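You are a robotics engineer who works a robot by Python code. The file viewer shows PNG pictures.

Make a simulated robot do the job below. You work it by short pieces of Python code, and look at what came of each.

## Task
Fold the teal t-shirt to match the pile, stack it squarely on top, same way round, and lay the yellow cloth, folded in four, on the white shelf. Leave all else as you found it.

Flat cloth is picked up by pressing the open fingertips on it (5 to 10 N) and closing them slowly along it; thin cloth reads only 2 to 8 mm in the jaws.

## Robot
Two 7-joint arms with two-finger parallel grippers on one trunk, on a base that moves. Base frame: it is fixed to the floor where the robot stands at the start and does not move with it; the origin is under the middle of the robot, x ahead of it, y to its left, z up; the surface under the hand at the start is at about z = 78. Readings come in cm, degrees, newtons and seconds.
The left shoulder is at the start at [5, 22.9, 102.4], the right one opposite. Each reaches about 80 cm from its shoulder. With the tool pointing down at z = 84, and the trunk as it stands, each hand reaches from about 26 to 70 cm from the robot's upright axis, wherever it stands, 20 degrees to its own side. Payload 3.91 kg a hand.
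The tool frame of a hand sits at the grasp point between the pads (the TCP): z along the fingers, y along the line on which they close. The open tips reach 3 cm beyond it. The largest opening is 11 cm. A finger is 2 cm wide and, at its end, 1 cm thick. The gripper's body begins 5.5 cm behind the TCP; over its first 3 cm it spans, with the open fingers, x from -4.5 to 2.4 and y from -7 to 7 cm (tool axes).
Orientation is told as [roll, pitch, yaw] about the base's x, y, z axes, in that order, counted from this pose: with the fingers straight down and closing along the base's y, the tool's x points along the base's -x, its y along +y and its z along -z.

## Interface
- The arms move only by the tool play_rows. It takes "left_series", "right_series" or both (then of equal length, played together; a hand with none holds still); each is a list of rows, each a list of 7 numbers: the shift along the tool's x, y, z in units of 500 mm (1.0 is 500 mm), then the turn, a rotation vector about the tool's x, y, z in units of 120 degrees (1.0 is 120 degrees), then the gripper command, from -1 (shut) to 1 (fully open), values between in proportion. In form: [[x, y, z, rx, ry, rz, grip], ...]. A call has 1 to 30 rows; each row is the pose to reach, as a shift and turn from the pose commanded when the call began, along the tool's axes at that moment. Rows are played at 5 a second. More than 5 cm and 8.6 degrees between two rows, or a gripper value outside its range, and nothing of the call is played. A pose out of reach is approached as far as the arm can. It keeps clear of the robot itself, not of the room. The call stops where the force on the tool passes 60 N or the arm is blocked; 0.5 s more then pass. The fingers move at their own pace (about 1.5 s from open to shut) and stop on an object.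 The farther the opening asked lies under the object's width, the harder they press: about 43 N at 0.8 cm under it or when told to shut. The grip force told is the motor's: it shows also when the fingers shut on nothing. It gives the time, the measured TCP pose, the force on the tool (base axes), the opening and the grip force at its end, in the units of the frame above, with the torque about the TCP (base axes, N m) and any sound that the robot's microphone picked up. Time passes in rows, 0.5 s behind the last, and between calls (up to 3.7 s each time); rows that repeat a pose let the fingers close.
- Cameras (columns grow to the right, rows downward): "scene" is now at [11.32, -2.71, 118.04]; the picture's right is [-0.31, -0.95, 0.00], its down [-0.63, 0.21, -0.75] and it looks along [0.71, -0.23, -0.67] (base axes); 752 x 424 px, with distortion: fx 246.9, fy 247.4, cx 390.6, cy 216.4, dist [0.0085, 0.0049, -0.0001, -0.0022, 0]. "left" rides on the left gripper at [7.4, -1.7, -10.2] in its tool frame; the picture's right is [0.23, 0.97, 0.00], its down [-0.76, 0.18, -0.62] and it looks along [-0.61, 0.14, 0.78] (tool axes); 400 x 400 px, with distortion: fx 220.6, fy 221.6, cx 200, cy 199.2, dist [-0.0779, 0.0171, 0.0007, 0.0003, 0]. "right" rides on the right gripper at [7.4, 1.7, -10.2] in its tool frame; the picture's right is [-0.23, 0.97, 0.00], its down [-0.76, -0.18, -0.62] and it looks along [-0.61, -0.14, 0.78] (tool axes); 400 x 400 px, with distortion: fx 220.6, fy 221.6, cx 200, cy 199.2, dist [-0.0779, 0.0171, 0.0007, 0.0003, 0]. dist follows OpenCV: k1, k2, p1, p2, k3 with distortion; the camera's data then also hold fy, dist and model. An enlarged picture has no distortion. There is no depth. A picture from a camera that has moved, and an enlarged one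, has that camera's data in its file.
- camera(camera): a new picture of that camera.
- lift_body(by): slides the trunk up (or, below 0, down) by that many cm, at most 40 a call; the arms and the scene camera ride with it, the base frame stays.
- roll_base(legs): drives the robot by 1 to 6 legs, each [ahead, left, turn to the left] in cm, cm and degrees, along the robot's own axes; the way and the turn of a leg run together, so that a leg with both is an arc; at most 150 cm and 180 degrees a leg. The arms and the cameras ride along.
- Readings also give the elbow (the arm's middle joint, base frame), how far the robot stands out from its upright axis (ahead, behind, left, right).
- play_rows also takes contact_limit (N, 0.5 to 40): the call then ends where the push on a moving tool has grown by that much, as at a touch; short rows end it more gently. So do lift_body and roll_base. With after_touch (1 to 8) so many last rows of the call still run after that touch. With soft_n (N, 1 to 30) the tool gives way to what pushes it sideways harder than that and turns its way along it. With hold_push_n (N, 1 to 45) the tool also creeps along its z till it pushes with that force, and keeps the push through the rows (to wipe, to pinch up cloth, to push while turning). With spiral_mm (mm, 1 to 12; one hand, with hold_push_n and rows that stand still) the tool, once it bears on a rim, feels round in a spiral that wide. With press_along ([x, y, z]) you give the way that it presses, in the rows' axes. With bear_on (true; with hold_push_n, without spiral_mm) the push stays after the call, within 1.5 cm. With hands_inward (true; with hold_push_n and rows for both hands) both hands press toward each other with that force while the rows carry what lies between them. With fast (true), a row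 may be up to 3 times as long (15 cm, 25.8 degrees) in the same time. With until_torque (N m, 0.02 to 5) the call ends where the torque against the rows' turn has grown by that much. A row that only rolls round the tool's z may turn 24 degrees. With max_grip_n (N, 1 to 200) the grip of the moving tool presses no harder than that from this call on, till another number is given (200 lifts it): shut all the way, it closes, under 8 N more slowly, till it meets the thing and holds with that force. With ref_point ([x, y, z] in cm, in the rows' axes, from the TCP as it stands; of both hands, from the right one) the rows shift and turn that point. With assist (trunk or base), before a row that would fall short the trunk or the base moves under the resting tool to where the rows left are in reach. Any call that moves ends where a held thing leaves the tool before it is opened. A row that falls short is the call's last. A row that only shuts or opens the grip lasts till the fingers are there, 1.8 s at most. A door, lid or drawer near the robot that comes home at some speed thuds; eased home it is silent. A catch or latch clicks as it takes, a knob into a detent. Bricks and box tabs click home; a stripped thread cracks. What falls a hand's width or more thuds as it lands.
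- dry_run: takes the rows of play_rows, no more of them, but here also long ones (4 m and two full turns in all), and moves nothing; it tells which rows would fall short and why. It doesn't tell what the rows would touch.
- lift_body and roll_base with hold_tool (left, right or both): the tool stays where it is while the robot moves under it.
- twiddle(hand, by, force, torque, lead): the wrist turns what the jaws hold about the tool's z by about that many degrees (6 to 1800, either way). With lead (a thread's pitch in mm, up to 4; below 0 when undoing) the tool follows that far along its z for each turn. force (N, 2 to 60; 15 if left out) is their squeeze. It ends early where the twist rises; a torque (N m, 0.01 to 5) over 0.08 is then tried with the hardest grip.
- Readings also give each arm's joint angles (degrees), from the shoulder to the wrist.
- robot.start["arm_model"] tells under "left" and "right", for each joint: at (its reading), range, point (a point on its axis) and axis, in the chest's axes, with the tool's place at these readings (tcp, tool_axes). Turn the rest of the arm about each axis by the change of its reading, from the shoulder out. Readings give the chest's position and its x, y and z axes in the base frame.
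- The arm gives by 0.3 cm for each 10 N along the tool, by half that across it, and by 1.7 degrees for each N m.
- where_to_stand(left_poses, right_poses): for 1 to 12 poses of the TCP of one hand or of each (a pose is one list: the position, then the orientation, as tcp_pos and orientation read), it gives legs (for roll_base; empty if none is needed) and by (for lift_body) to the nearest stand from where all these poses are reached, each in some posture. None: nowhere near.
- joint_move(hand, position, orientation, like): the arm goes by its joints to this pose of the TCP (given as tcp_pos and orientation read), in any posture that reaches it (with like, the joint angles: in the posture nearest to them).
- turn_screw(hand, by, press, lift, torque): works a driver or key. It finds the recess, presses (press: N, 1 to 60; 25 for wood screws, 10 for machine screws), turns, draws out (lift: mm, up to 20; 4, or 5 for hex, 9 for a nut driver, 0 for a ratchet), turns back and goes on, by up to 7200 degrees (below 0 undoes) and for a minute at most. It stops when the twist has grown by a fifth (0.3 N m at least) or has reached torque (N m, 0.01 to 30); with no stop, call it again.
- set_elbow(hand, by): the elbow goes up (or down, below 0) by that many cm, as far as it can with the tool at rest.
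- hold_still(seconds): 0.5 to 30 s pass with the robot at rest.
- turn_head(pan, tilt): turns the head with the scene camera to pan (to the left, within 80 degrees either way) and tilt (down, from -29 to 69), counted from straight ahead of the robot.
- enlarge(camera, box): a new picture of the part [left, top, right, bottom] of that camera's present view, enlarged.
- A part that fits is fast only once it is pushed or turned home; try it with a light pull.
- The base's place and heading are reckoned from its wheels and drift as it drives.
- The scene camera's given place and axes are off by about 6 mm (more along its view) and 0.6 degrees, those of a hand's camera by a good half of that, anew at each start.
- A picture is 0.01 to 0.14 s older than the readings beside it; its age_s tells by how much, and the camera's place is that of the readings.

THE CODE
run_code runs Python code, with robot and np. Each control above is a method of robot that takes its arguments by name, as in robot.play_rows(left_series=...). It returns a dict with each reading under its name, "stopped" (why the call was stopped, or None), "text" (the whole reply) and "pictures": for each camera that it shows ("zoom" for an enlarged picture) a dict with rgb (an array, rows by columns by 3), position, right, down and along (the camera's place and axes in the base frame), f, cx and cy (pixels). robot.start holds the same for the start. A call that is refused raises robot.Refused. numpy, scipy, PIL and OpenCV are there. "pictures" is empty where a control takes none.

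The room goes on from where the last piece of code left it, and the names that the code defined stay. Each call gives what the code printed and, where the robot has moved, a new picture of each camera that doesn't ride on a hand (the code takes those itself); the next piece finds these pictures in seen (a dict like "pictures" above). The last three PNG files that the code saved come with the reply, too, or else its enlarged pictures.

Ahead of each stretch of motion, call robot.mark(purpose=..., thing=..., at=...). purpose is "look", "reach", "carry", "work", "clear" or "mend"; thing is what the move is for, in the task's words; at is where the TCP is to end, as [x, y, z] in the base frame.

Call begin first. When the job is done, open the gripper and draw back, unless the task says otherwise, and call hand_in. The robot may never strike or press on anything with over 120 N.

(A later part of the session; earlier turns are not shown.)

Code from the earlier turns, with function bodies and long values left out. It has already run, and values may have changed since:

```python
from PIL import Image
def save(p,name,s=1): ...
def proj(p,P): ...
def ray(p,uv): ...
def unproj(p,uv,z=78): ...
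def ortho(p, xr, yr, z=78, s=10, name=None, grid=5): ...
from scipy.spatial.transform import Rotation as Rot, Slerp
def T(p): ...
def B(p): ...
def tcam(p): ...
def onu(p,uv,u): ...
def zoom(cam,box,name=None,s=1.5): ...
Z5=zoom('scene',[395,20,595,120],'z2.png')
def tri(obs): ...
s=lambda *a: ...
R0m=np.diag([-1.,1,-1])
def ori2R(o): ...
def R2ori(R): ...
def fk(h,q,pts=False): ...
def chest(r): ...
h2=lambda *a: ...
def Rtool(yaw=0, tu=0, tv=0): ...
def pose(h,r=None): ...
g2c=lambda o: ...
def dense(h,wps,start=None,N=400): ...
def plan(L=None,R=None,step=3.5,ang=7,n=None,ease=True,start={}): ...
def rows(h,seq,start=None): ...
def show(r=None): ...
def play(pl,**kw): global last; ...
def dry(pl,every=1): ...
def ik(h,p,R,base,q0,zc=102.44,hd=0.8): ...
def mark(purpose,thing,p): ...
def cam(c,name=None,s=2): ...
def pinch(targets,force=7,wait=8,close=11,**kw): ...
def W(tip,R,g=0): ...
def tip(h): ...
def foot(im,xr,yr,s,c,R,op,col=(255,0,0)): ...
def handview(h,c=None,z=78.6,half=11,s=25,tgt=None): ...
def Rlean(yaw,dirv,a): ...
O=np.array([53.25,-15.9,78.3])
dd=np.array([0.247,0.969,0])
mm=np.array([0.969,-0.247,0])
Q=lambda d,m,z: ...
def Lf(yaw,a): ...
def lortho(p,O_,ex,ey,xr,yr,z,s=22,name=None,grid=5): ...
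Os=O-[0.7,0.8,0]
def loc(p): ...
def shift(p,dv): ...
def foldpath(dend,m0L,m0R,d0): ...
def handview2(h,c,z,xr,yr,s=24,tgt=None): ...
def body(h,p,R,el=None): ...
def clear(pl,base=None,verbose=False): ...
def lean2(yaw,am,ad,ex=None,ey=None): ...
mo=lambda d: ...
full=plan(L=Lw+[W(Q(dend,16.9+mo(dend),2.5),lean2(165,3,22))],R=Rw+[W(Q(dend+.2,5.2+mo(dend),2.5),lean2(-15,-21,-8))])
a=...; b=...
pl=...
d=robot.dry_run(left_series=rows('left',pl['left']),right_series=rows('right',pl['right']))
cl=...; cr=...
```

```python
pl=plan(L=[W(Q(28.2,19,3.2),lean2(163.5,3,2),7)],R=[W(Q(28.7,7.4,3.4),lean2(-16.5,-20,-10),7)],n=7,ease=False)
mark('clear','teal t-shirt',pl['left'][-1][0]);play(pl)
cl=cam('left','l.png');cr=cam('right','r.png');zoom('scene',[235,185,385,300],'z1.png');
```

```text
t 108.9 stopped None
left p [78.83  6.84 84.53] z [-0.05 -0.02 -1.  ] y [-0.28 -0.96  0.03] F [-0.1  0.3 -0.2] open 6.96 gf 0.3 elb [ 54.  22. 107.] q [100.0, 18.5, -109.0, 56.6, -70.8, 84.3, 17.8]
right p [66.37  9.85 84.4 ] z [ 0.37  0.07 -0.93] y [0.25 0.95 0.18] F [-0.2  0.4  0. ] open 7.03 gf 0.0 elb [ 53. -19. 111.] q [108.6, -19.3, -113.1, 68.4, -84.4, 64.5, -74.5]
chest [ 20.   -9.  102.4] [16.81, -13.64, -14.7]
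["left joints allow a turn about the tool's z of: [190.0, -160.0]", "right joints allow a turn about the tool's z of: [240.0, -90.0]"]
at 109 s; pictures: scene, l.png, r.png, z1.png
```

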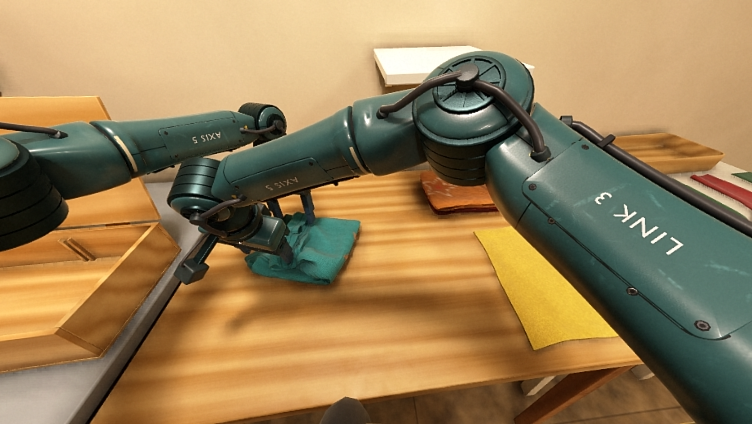

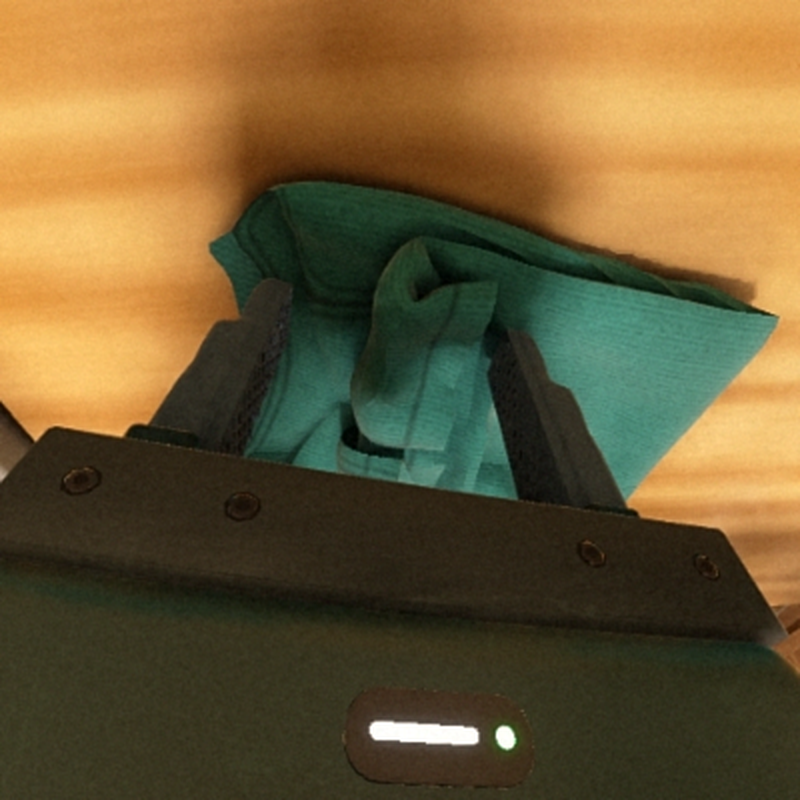

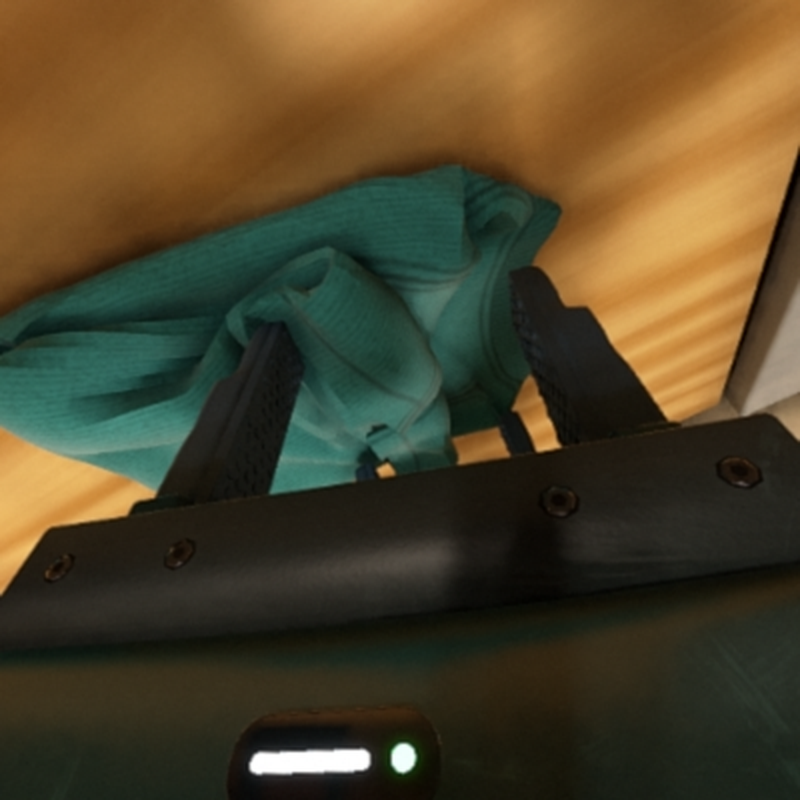

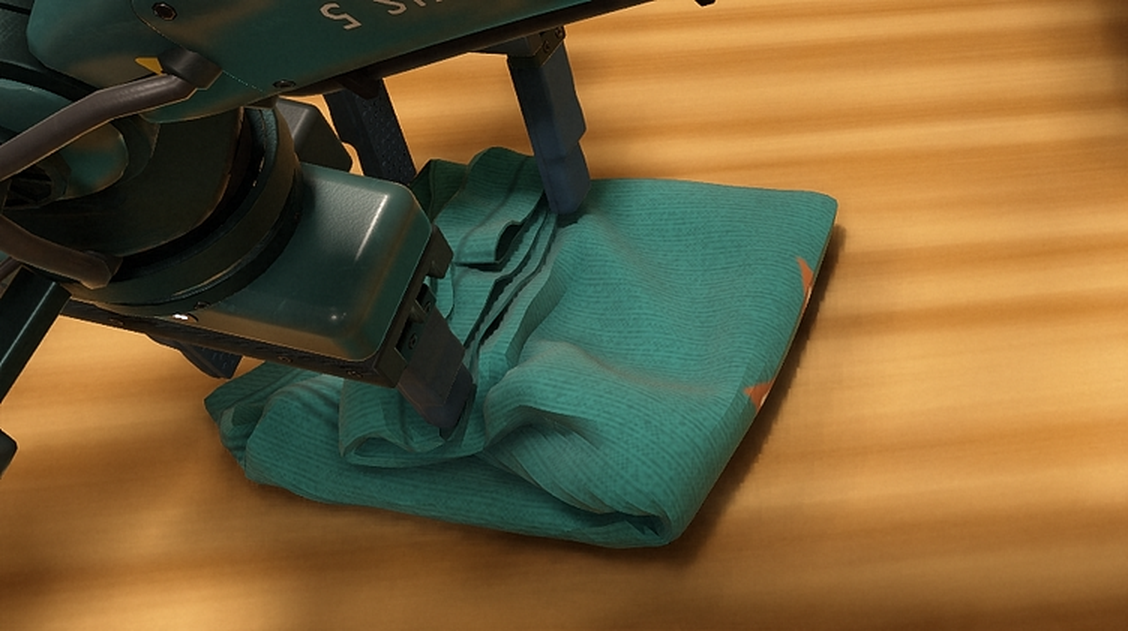

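```python
pl=plan(L=[W(Q(28.1,18.8,2.3),lean2(163.5,3,0),7),W(Q(31.5,19,2.4),lean2(163.5,3,0),5.5),W(Q(34.3,19.1,2.7),lean2(163.5,3,0),3.5),W(Q(35.3,19.3,7),lean2(160,3,0),3.5)],
        R=[W(Q(29,7.4,3.4),lean2(-16.5,-20,-11),7),W(Q(32,7.5,3.7),lean2(-16.5,-20,-19),5.5),W(Q(34.8,7.6,3.8),lean2(-16.5,-20,-26),3.5),W(Q(34.8,7,7.5),lean2(-16.5,-20,-26),3.5)],step=1.2,ang=4)
clear(pl)
d=robot.dry_run(left_series=rows('left',pl['left']),right_series=rows('right',pl['right']));print(d['text'])
if 'every row' in d['text']:
    mark('work','teal t-shirt',pl['left'][-1][0]);play(pl)
    cl=cam('left','l.png');cr=cam('right','r.png');zoom('scene',[235,185,385,300],'z1.png')
```

```text
left ikerr 0.0 {'lid': (5.8, 10)} q [ 103.   21. -109.   49.  -71.   90.    4.] el [ 54.  24. 108.]
right ikerr 0.0 {'table': (7.3, 6)} q [ 109.  -19. -109.   67.  -90.   53.  -71.] el [ 52. -20. 111.]
every row is in reach
t 111.7 stopped None
left p [80.76 13.45 88.27] z [-0.05  0.02 -1.  ] y [-0.34 -0.94  0.  ] F [ 0.3  0.4 -0.1] open 3.55 gf 0.0 elb [ 54.  24. 108.] q [102.2, 21.1, -108.5, 48.5, -71.8, 90.3, 4.4]
right p [67.42 15.08 88.38] z [ 0.43  0.34 -0.84] y [0.18 0.88 0.44] F [-0.4  0.1 -0.5] open 3.54 gf 0.1 elb [ 53. -20. 111.] q [108.9, -18.5, -108.9, 67.5, -90.1, 52.7, -71.0]
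chest [ 20.   -9.  102.4] [16.81, -13.64, -14.7]
["left joints allow a turn about the tool's z of: [170.0, -170.0]", "right joints allow a turn about the tool's z of: [240.0, -100.0]"]
at 112 s; pictures: scene, l.png, r.png, z1.png
```

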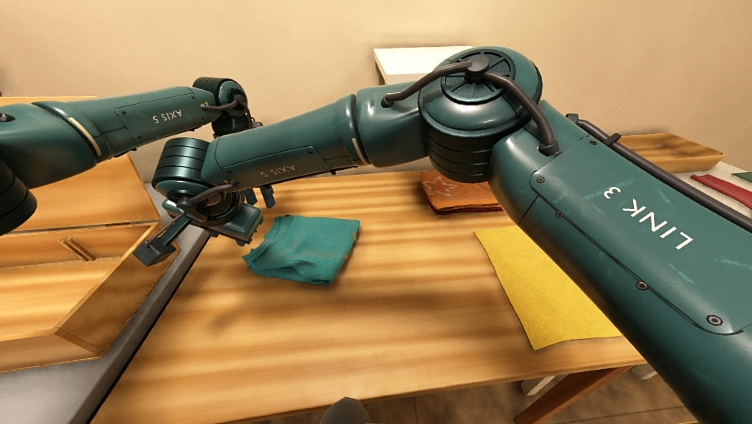

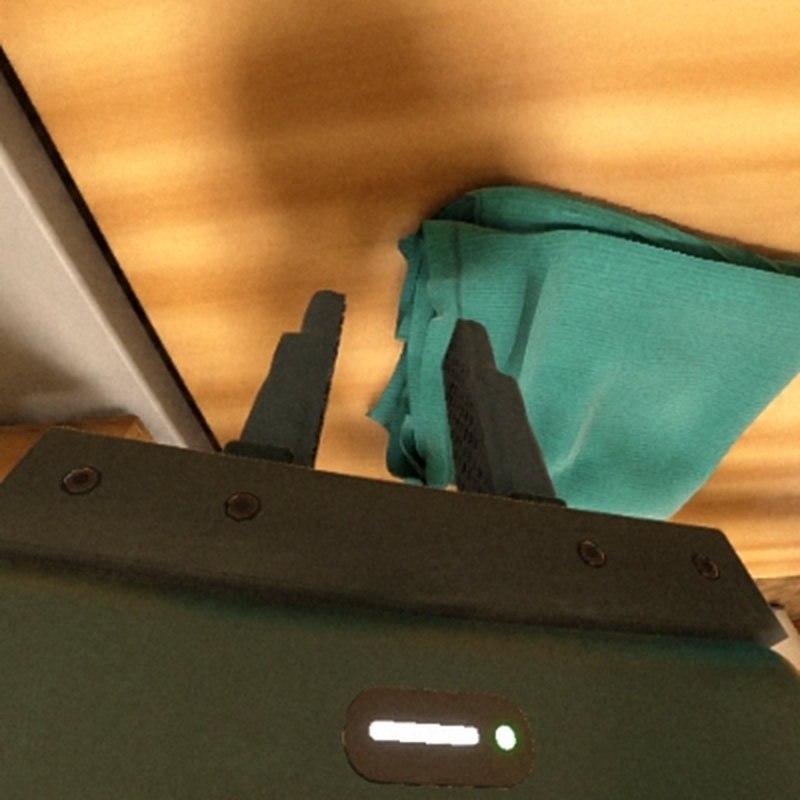

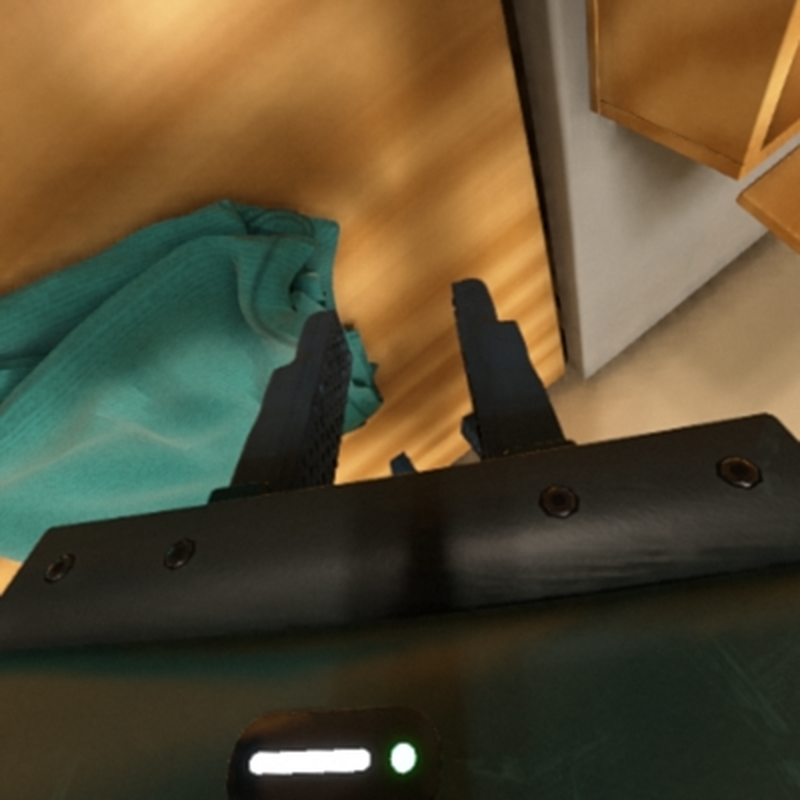

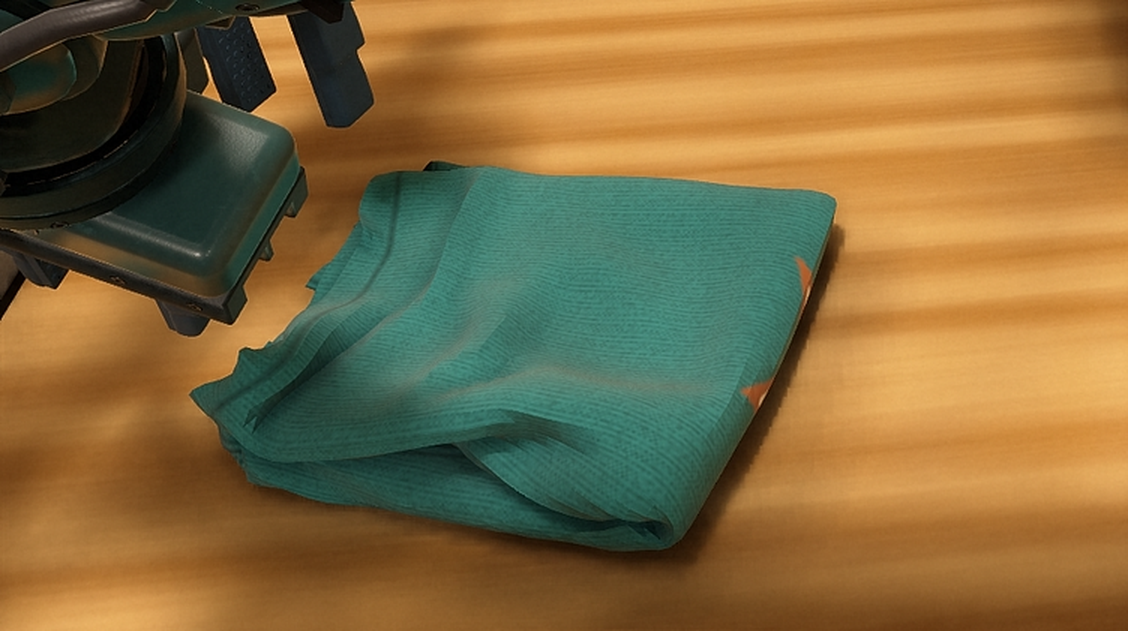

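```python
Zs=zoom('scene',[235,185,385,300])
ortho(shift(Zs,[0.7,0.8,0]),(56,88),(-14,22),z=79.3,s=24,name='o.png');
Zp=zoom('scene',[410,155,520,225])
ortho(shift(Zp,[0.7,0.8,0]),(70,100),(-52,-20),z=81.9,s=24,name='o2.png');
ortho(cl,(56,88),(-14,22),z=79.3,s=24,name='o3.png');
```

```text
at 112 s; pictures: o.png, o2.png, o3.png
```

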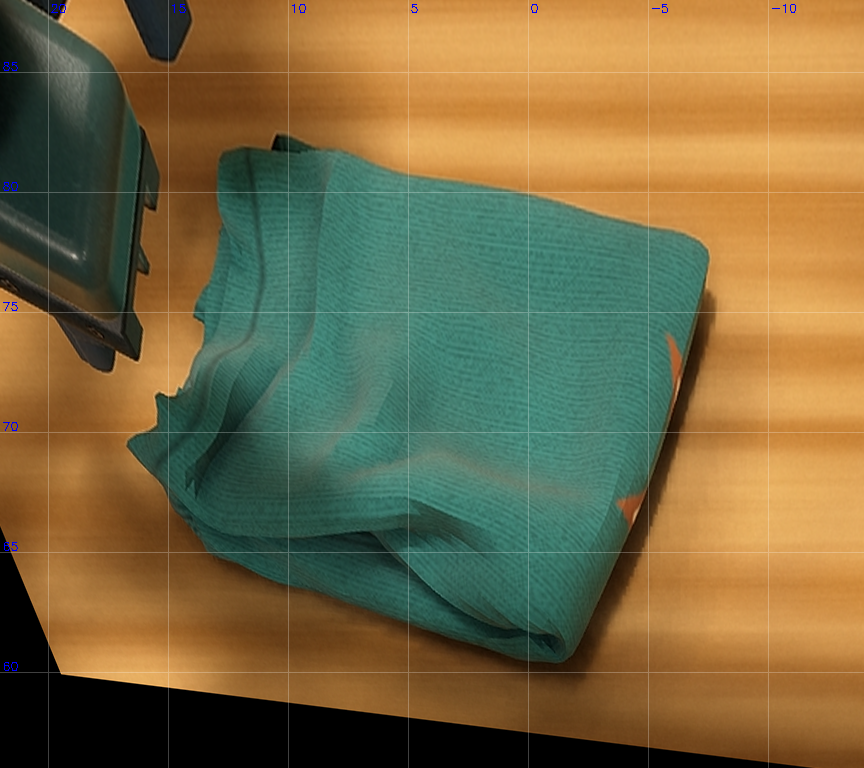

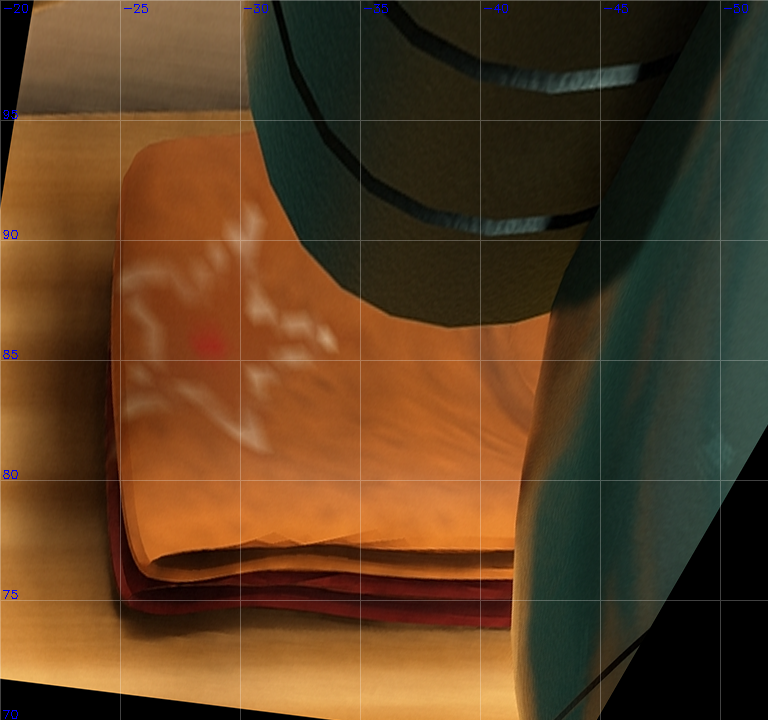

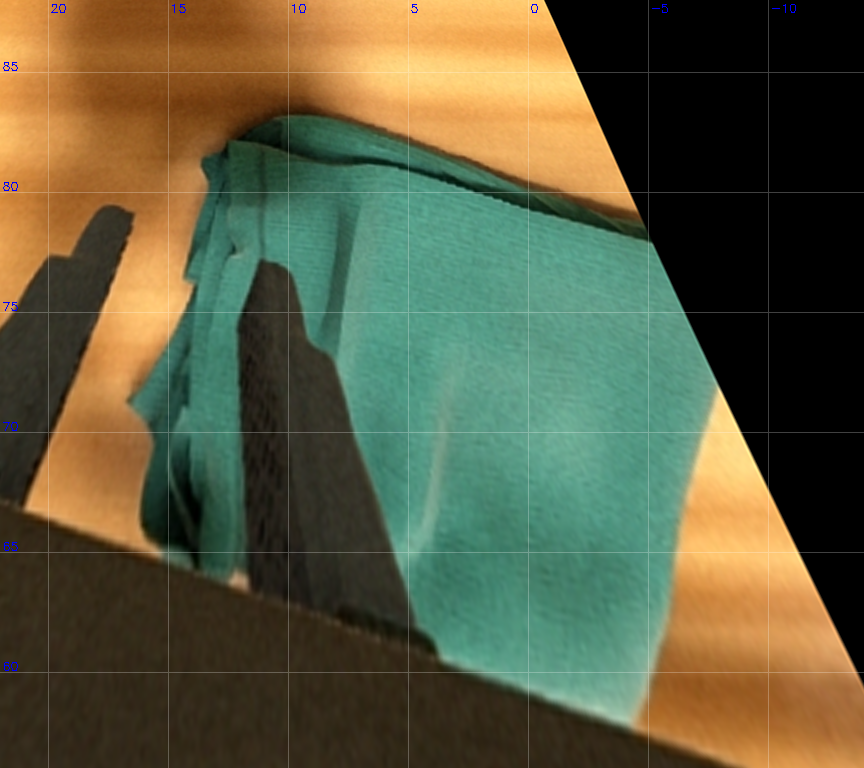

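```python
def Rg(yaw,a,b): return Rot.from_euler('z',yaw,degrees=True).as_matrix()@Rot.from_euler('x',a,degrees=True).as_matrix()@Rot.from_euler('y',-b,degrees=True).as_matrix()@R0m
d2=np.array([0.309,0.951,0]);m2=np.array([0.951,-0.309,0])
Rp=Rg(-18,11,20);tp=np.array([69.95,-3.3,79.1])
pl=plan(R=[W([68.5,4,86.5],Rg(-17,18,20),4.6),W(tp-2.8*Rp[:,2],Rp,4.6)],
        L=[W([76,17,88],Rtool(135),4.2),W([62,17,89],Rtool(95),5)],step=3.2)
clear(pl)
print([round(float(np.linalg.norm((a[0]-19*a[1][:,2])-(b[0]-19*b[1][:,2]))),1) for a,b in zip(pl['left'],pl['right'])])
print([round(min(np.linalg.norm(x-y)-r1-r2 for x,r1 in body('left',a[0],a[1]) for y,r2 in body('right',b[0],b[1])),1) for a,b in zip(pl['left'],pl['right'])])
d=robot.dry_run(left_series=rows('left',pl['left']),right_series=rows('right',pl['right']));print(d['text'])
```

```text
left ikerr 0.0 {'lid': (3.1, 3)} q [ 114.   57. -104.  110.  -76.   92.  -34.] el [ 42.  39. 110.]
right ikerr 0.0 {} q [ 114.    3. -118.   94.  -91.   59.  -68.] el [ 54. -32. 114.]
[23.0, 23.3, 23.8, 24.1, 23.9, 23.8, 23.8, 23.7, 23.7, 23.7, 23.7, 23.7]
[np.float64(2.9), np.float64(2.7), np.float64(2.8), np.float64(4.1), np.float64(4.2), np.float64(5.9), np.float64(6.0), np.float64(7.2), np.float64(6.9), np.float64(7.1), np.float64(7.2), np.float64(7.0)]
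every row is in reach
at 112 s; pictures: scene
```

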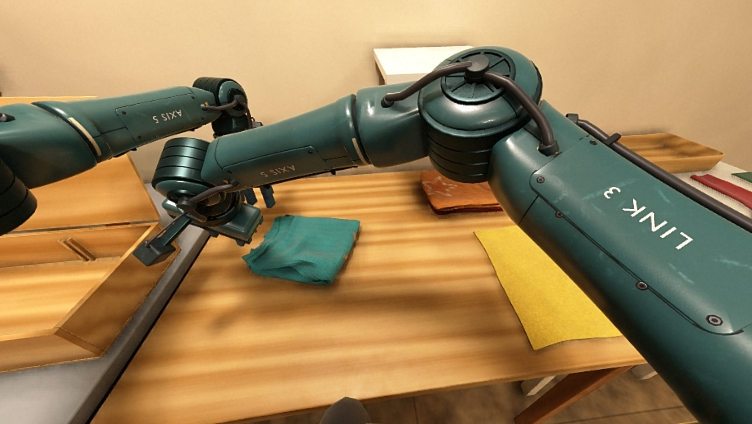

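```python
pl=plan(R=[W([68.5,4,86.5],Rg(-17,18,20),4.6),W(tp-2.8*Rp[:,2],Rp,4.6)],
        L=[W([76,16,88],Rtool(135),4.2),W([62,16.5,89],Rtool(95),5)],step=3.2)
mark('reach','teal t-shirt',pl['right'][-1][0]);play(pl)
cr=cam('right','r.png');cl=cam('left','l.png')
im=ortho(cr,(58,82),(-14,10),z=79.3,s=28);foot(im,(58,82),(-14,10),28,tp,Rp,4.6);Image.fromarray(im).save('o.png')
```

```text
t 114.5 stopped None
left p [62.   16.6  91.96] z [ 0.  0. -1.] y [-1.   -0.08 -0.01] F [ 0.2  0.1 -0.3] open 5.03 gf 0.1 elb [ 42.  39. 110.] q [115.4, 55.8, -105.5, 109.9, -75.2, 90.7, -33.9]
right p [67.76 -3.7  84.35] z [ 0.38  0.07 -0.92] y [0.3  0.93 0.19] F [-0.3  0.1 -0.3] open 4.6 gf 0.0 elb [ 54. -32. 114.] q [114.1, 3.7, -117.8, 94.7, -90.7, 58.7, -67.8]
chest [ 20.   -9.  102.4] [16.81, -13.64, -14.7]
["left joints allow a turn about the tool's z of: [140.0, -210.0]", "right joints allow a turn about the tool's z of: [240.0, -100.0]"]
at 114 s; pictures: scene, r.png, l.png, o.png
```

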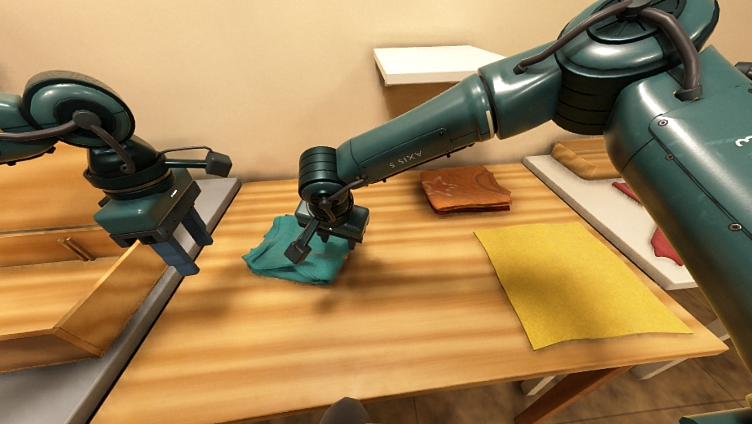

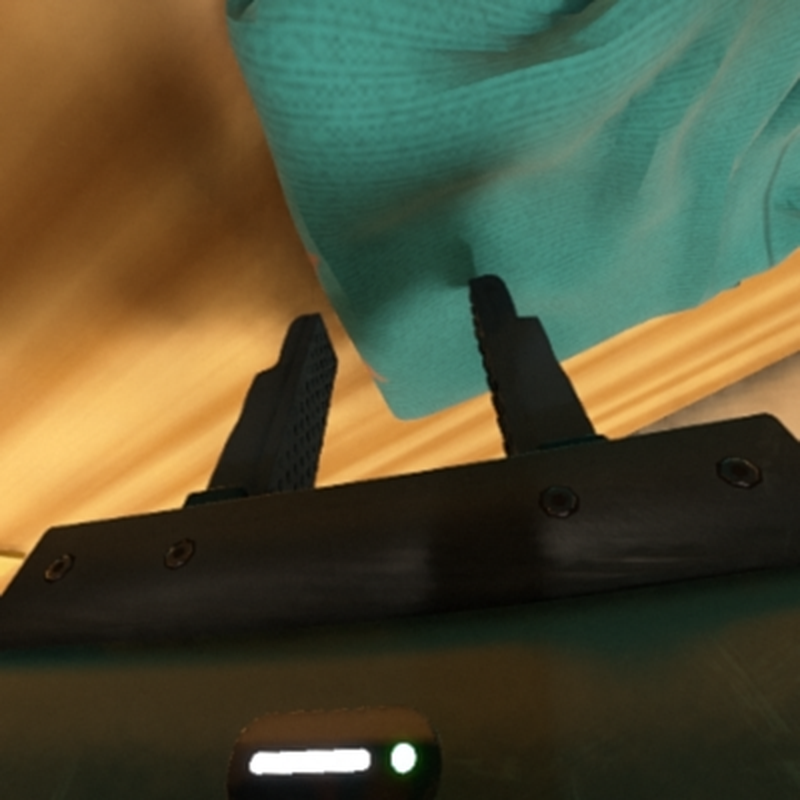

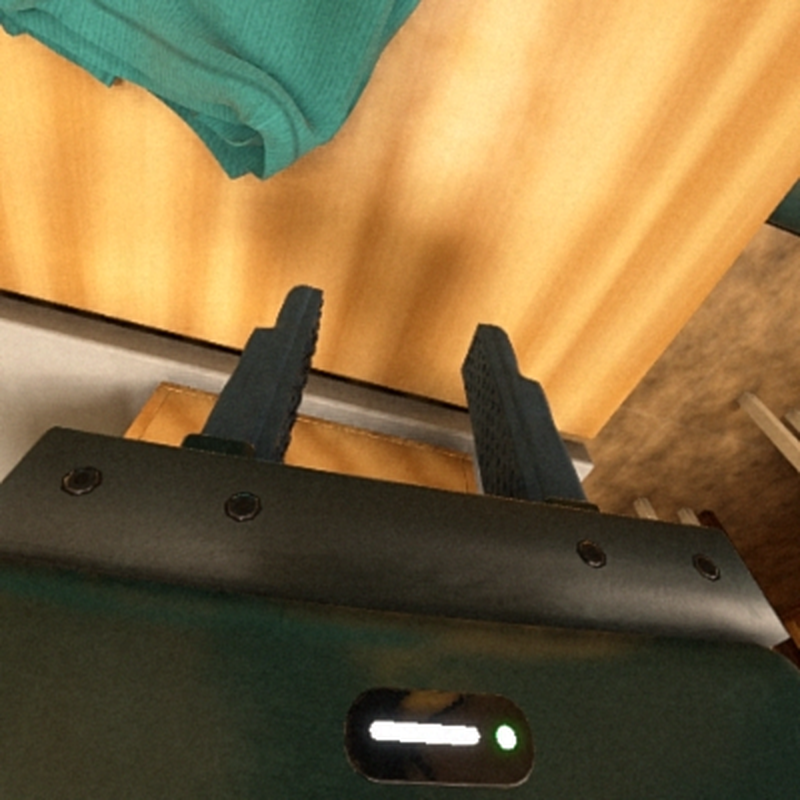

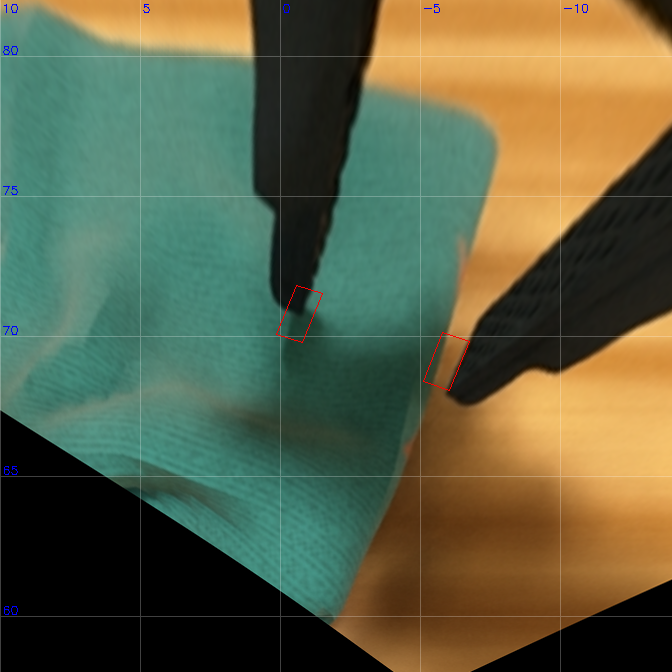

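```python
pR,_=pose('right')
mark('reach','teal t-shirt',tp-3*Rp[:,2])
pinch({'right':pR-0.7*d2},force=7,wait=13,close=10)
cr=cam('right','r.png');zoom('scene',[235,185,385,300],'z1.png');print(tip('right'))
```

```text
t 125.6 stopped None
left p [61.97 16.59 91.99] z [ 0.  0. -1.] y [-1.   -0.08 -0.  ] F [ 0.1  0.1 -0.2] open 5.03 gf 0.1 elb [ 42.  39. 110.] q [115.4, 55.8, -105.5, 109.8, -75.1, 90.8, -33.9]
right p [68.93 -3.96 81.34] z [ 0.38  0.07 -0.92] y [0.3  0.93 0.2 ] F [-1.2  1.   7.5] open 0.78 gf 12.6 elb [ 55. -31. 112.] q [110.2, 3.0, -120.0, 92.1, -93.8, 56.3, -67.7]
chest [ 20.   -9.  102.4] [16.81, -13.64, -14.7]
["right joints allow a turn about the tool's z of: [240.0, -100.0]"]
[70.07071676 -3.75267362 78.57387246]
at 126 s; pictures: scene, r.png, z1.png
```

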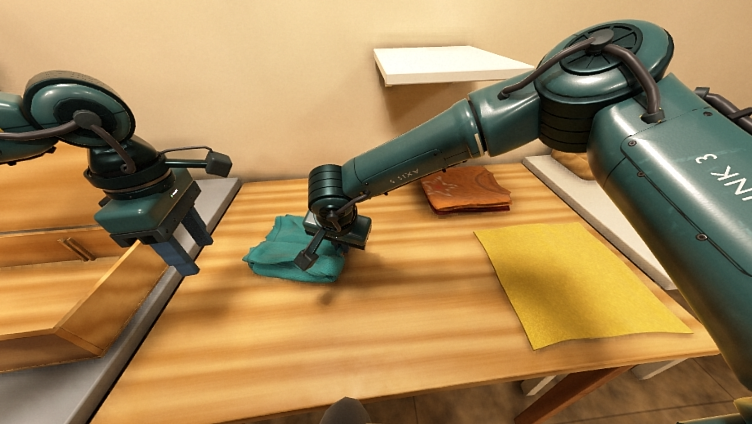

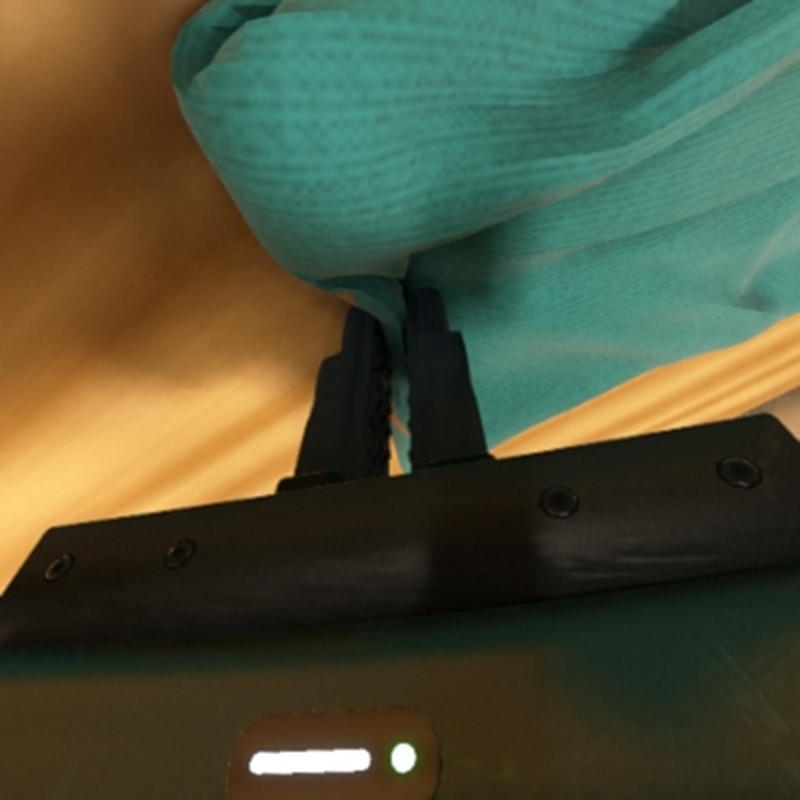

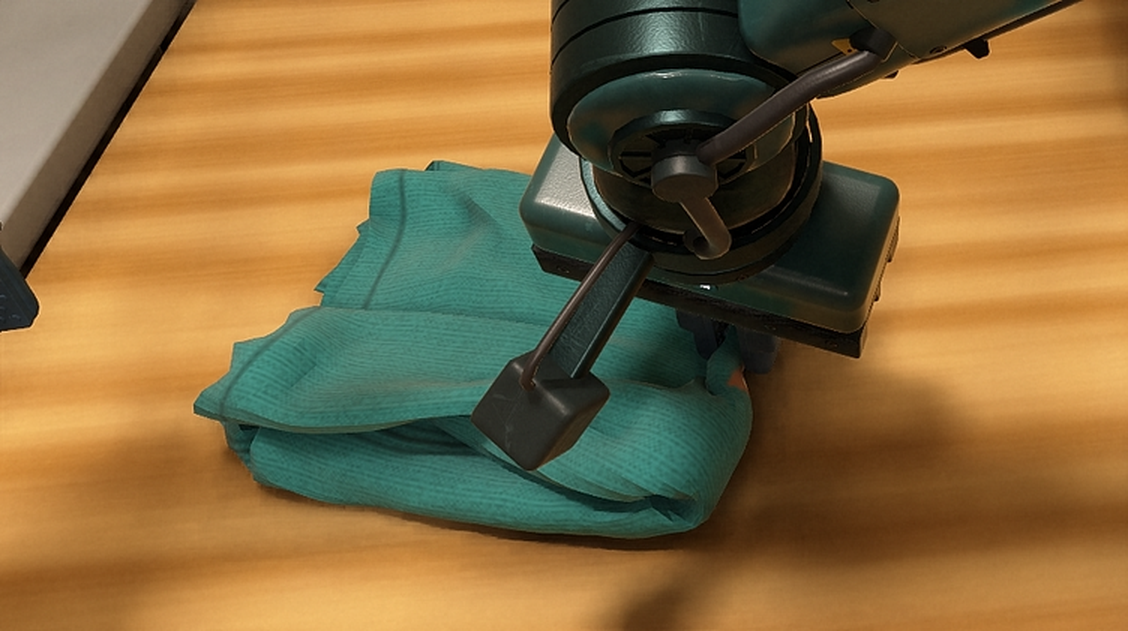

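```python
pl=plan(R=[W([70,-3,84],Rg(-17,13,20),0),W([68,-2.5,93],Rg(-11,20,20),0),W([63,-6,102.5],Rg(0,26,20),0)],step=2.0,ang=4)
clear(pl)
d=robot.dry_run(right_series=rows('right',pl['right']));print(d['text'])
if 'every row' in d['text']:
    mark('carry','teal t-shirt',[85,-31,86.5]);play(pl)
    cr=cam('right','r.png');zoom('scene',[250,90,430,320],'z1.png')
```

```text
right ikerr 0.0 {'shelf': (7.1, 8), 'table': (7.0, 0)} q [127.  27. -96. 107. -72.  63. -92.] el [ 48. -44. 119.]
every row is in reach
t 132.1 stopped None
left p [62.   16.6  91.96] z [ 0.  0. -1.] y [-1.   -0.08 -0.  ] F [-0.  -0.2  0. ] open 5.03 gf 0.1 elb [ 42.  39. 110.] q [115.3, 55.8, -105.6, 109.8, -75.2, 90.6, -33.9]
right p [ 61.89  -7.33 104.71] z [ 0.34  0.41 -0.85] y [-0.    0.9   0.43] F [-0.3 -0.2 -1. ] open 0.69 gf 9.3 elb [ 48. -44. 119.] q [127.1, 27.9, -96.8, 108.1, -72.4, 63.0, -92.4]
chest [ 20.   -9.  102.5] [16.81, -13.64, -14.7]
["right joints allow a turn about the tool's z of: [320.0, -80.0]"]
at 133 s; pictures: scene, r.png, z1.png
```

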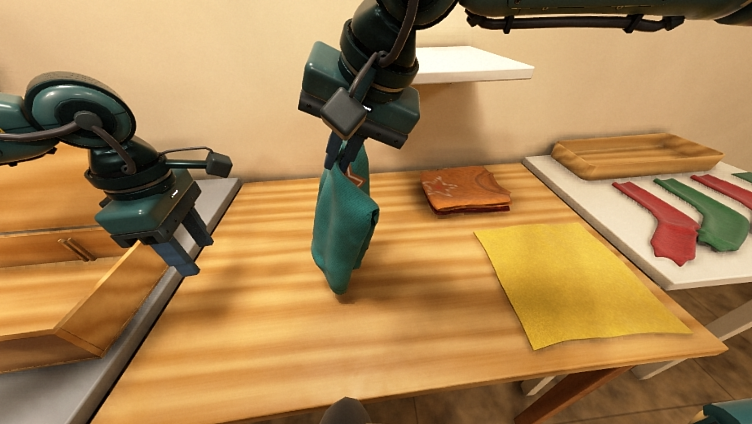

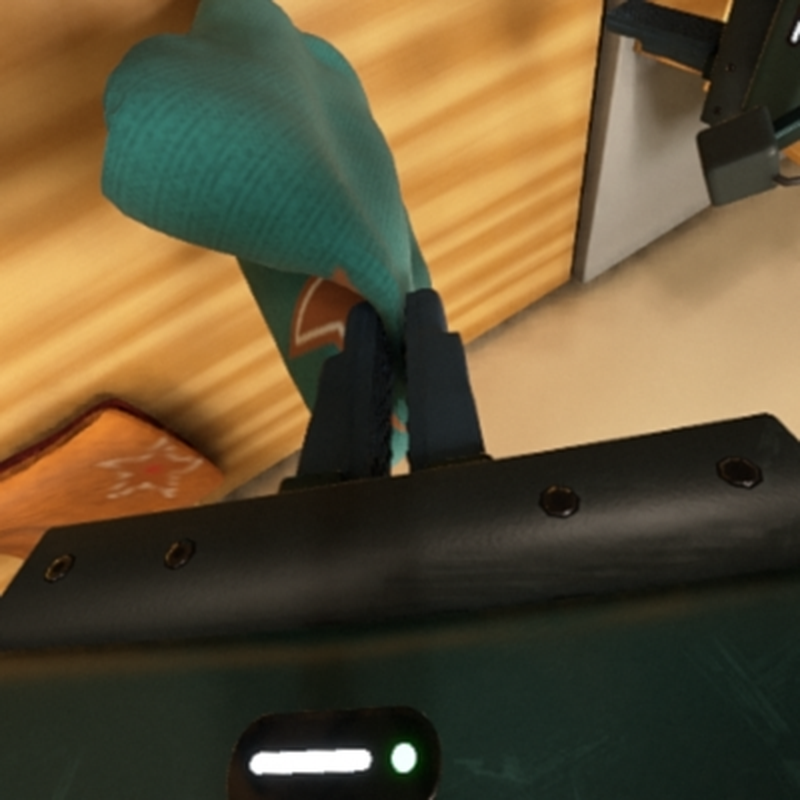

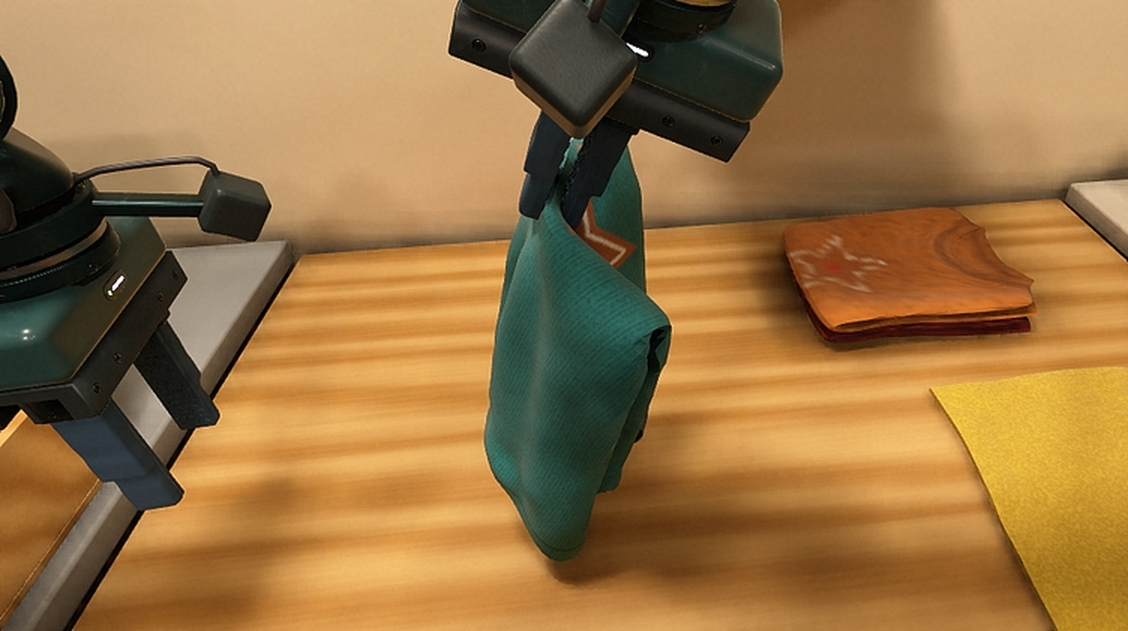

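```python
pl=plan(R=[W([63,-8,105.5],Rg(0,29,20),0)],step=1.5,ang=3)
play(pl)
last=robot.roll_base(legs=[[-0.3,-29,0]]);show()
cr=cam('right','r.png');zoom('scene',[250,90,430,320],'z1.png');
```

```text
t 134.7 stopped None
left p [62.02 16.6  91.95] z [ 0.  0. -1.] y [-1.   -0.08 -0.  ] F [0.1 0.  0. ] open 5.03 gf 0.1 elb [ 42.  39. 110.] q [115.3, 55.8, -105.6, 109.8, -75.2, 90.6, -33.9]
right p [ 62.14  -9.35 107.96] z [ 0.34  0.46 -0.82] y [0.   0.87 0.49] F [-0.3  0.  -0.8] open 0.68 gf 9.1 elb [ 47. -47. 119.] q [127.6, 32.6, -93.5, 107.1, -69.0, 64.7, -95.8]
chest [ 20.   -9.  102.5] [16.81, -13.64, -14.7]
["right joints allow a turn about the tool's z of: [310.0, -80.0]"]
t 138.1 stopped None
left p [ 61.77 -10.7   91.93] z [ 0.  0. -1.] y [-1.   -0.09 -0.  ] F [ 0.1  0.3 -0.2] open 5.03 gf 0.1 elb [ 41.  11. 110.] q [115.3, 55.8, -105.6, 109.8, -75.2, 90.7, -33.9]
right p [ 62.06 -36.66 107.97] z [ 0.33  0.46 -0.82] y [-0.01  0.87  0.49] F [-0.5  0.1 -0.7] open 0.68 gf 9.7 elb [ 48. -74. 119.] q [127.6, 32.6, -93.5, 107.2, -68.9, 64.8, -95.8]
chest [ 20.  -36.7 102.5] [9.52, -40.69, -13.9]
at 139 s; pictures: scene, r.png, z1.png
```

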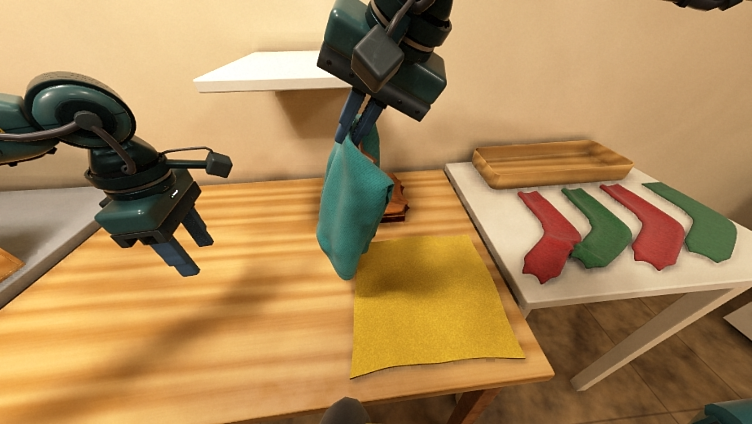

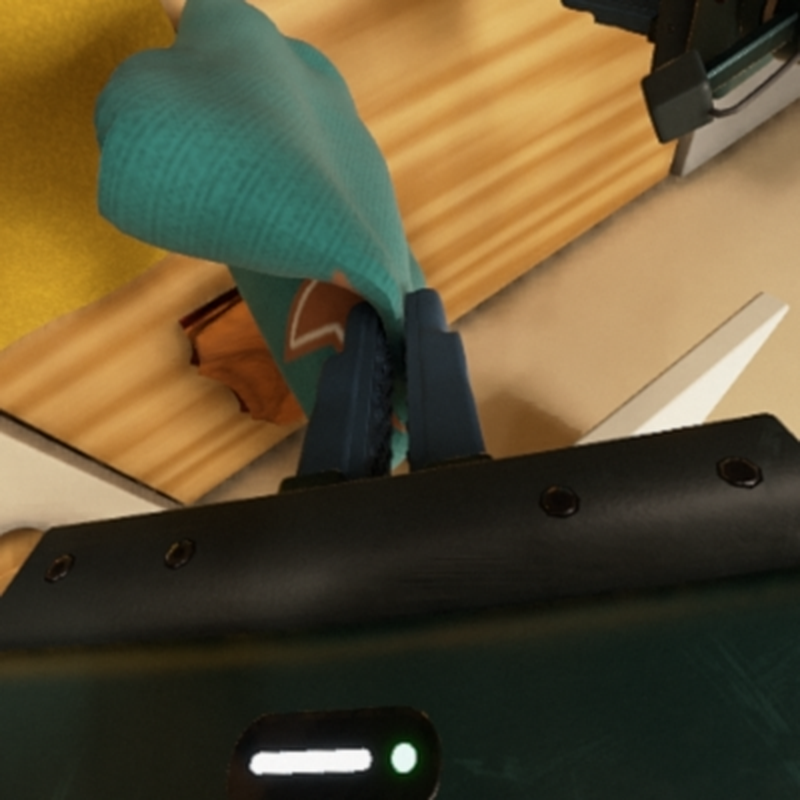

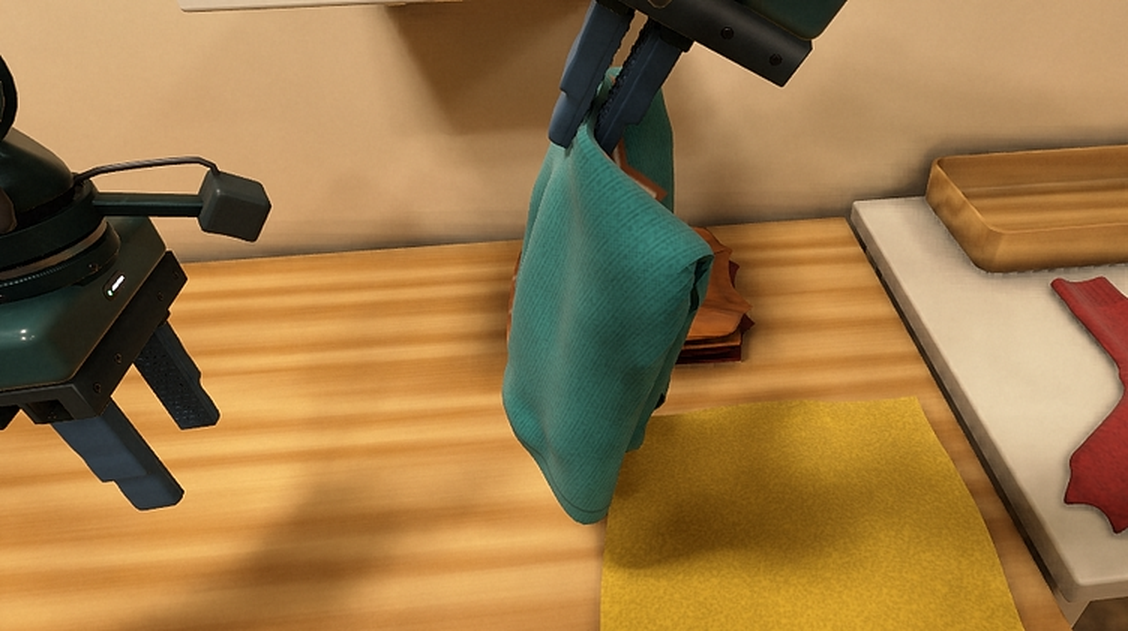

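```python
S3=tcam(seen['scene'])
ortho(S3,(38,106),(-85,-15),z=78.2,s=14,name='o.png')
Z7=zoom('scene',[185,35,335,125],'z1.png')
```

```text
at 140 s; pictures: o.png, z1.png
```

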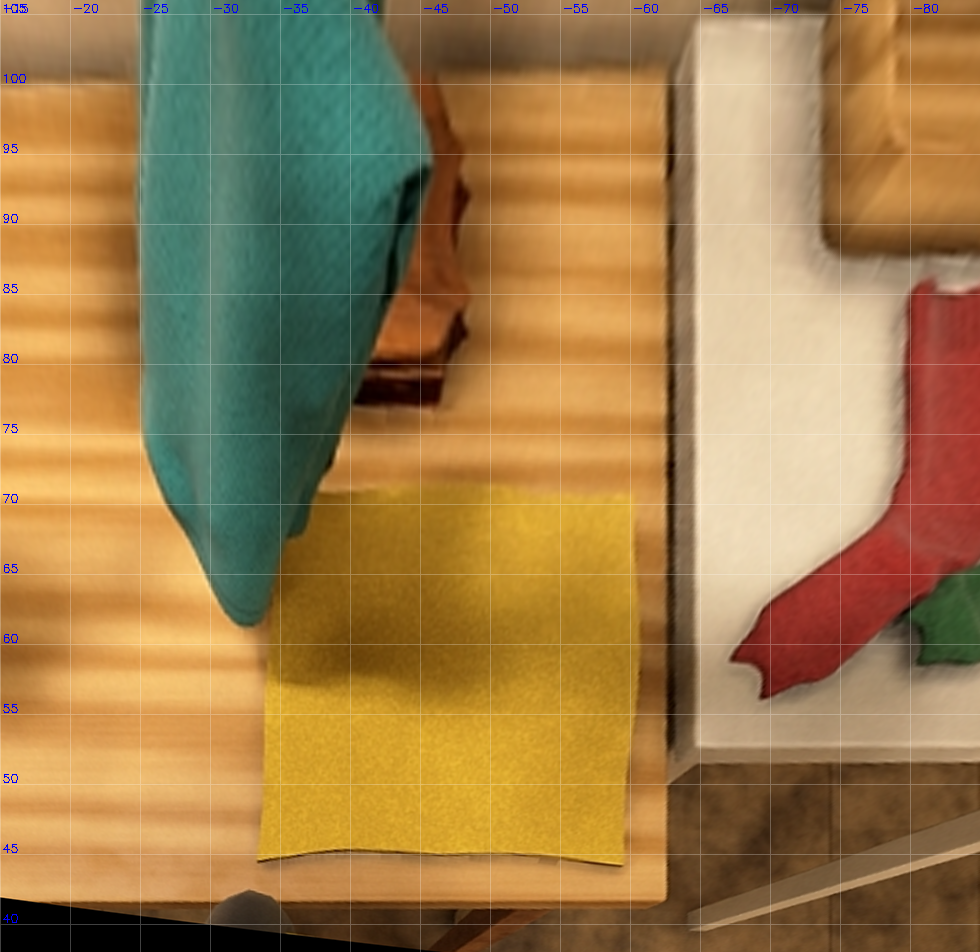

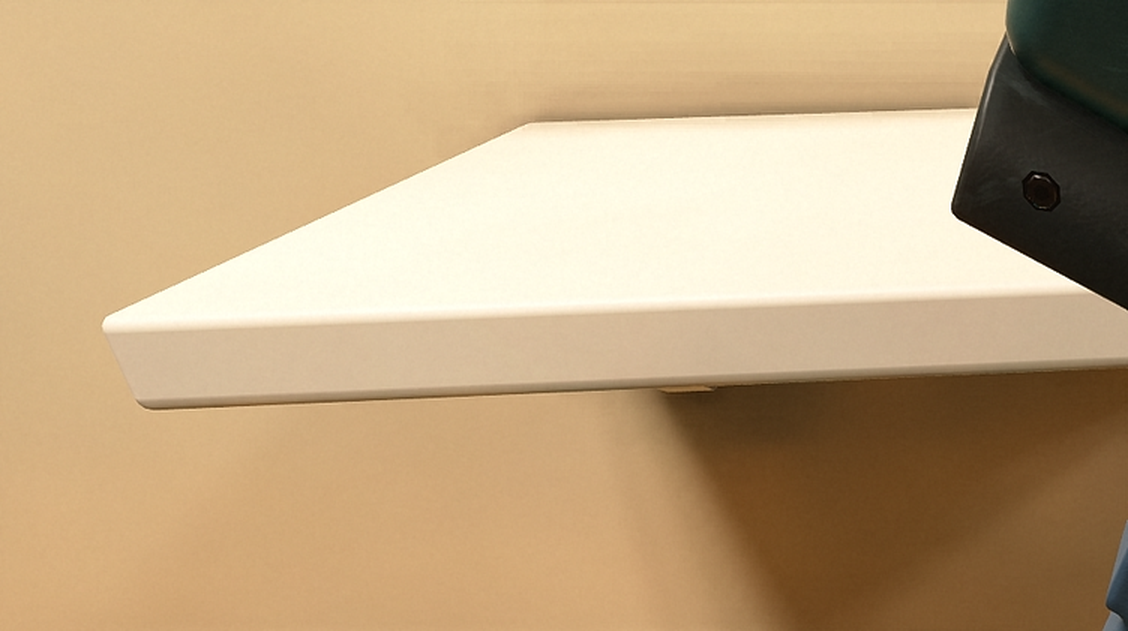

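```python
Z5d=shift(Z5,[-0.3,0.8,0])
print('FL top',tri([(Z5d,s(245,327)),(Z7,s(104,327))]))
print('FL bot',tri([(Z5d,s(243,387)),(Z7,s(143,409))]))
print('BL top',tri([(Z5d,s(70,190)),(Z7,s(529,124))]))
X=tri([(Z5d,s(245,327)),(Z7,s(104,327))])[0]
print('FR',onu(Z5d,s(1053,286),X[0]))
Z8=zoom('scene',[360,160,440,230],'z1.png')
print(unproj(Z8,[s(600,400)],82))
ortho(Z8,(72,100),(-54,-36),z=81.9,s=28,name='o.png');ortho(cr,(72,100),(-54,-36),z=81.9,s=28,name='o2.png');
```

```text
FL top (array([ 74.7 , -14.27, 110.21]), [0.21, 0.21])
FL bot (array([ 74.58, -14.37, 108.7 ]), [0.23, 0.23])
BL top (array([103.65, -14.47, 110.33]), [0.25, 0.25])
FR [[ 74.7        -38.53863629 110.94866368]]
[[ 78.73489007 -46.39069967  82.        ]]
at 140 s; pictures: z1.png, o.png, o2.png
```

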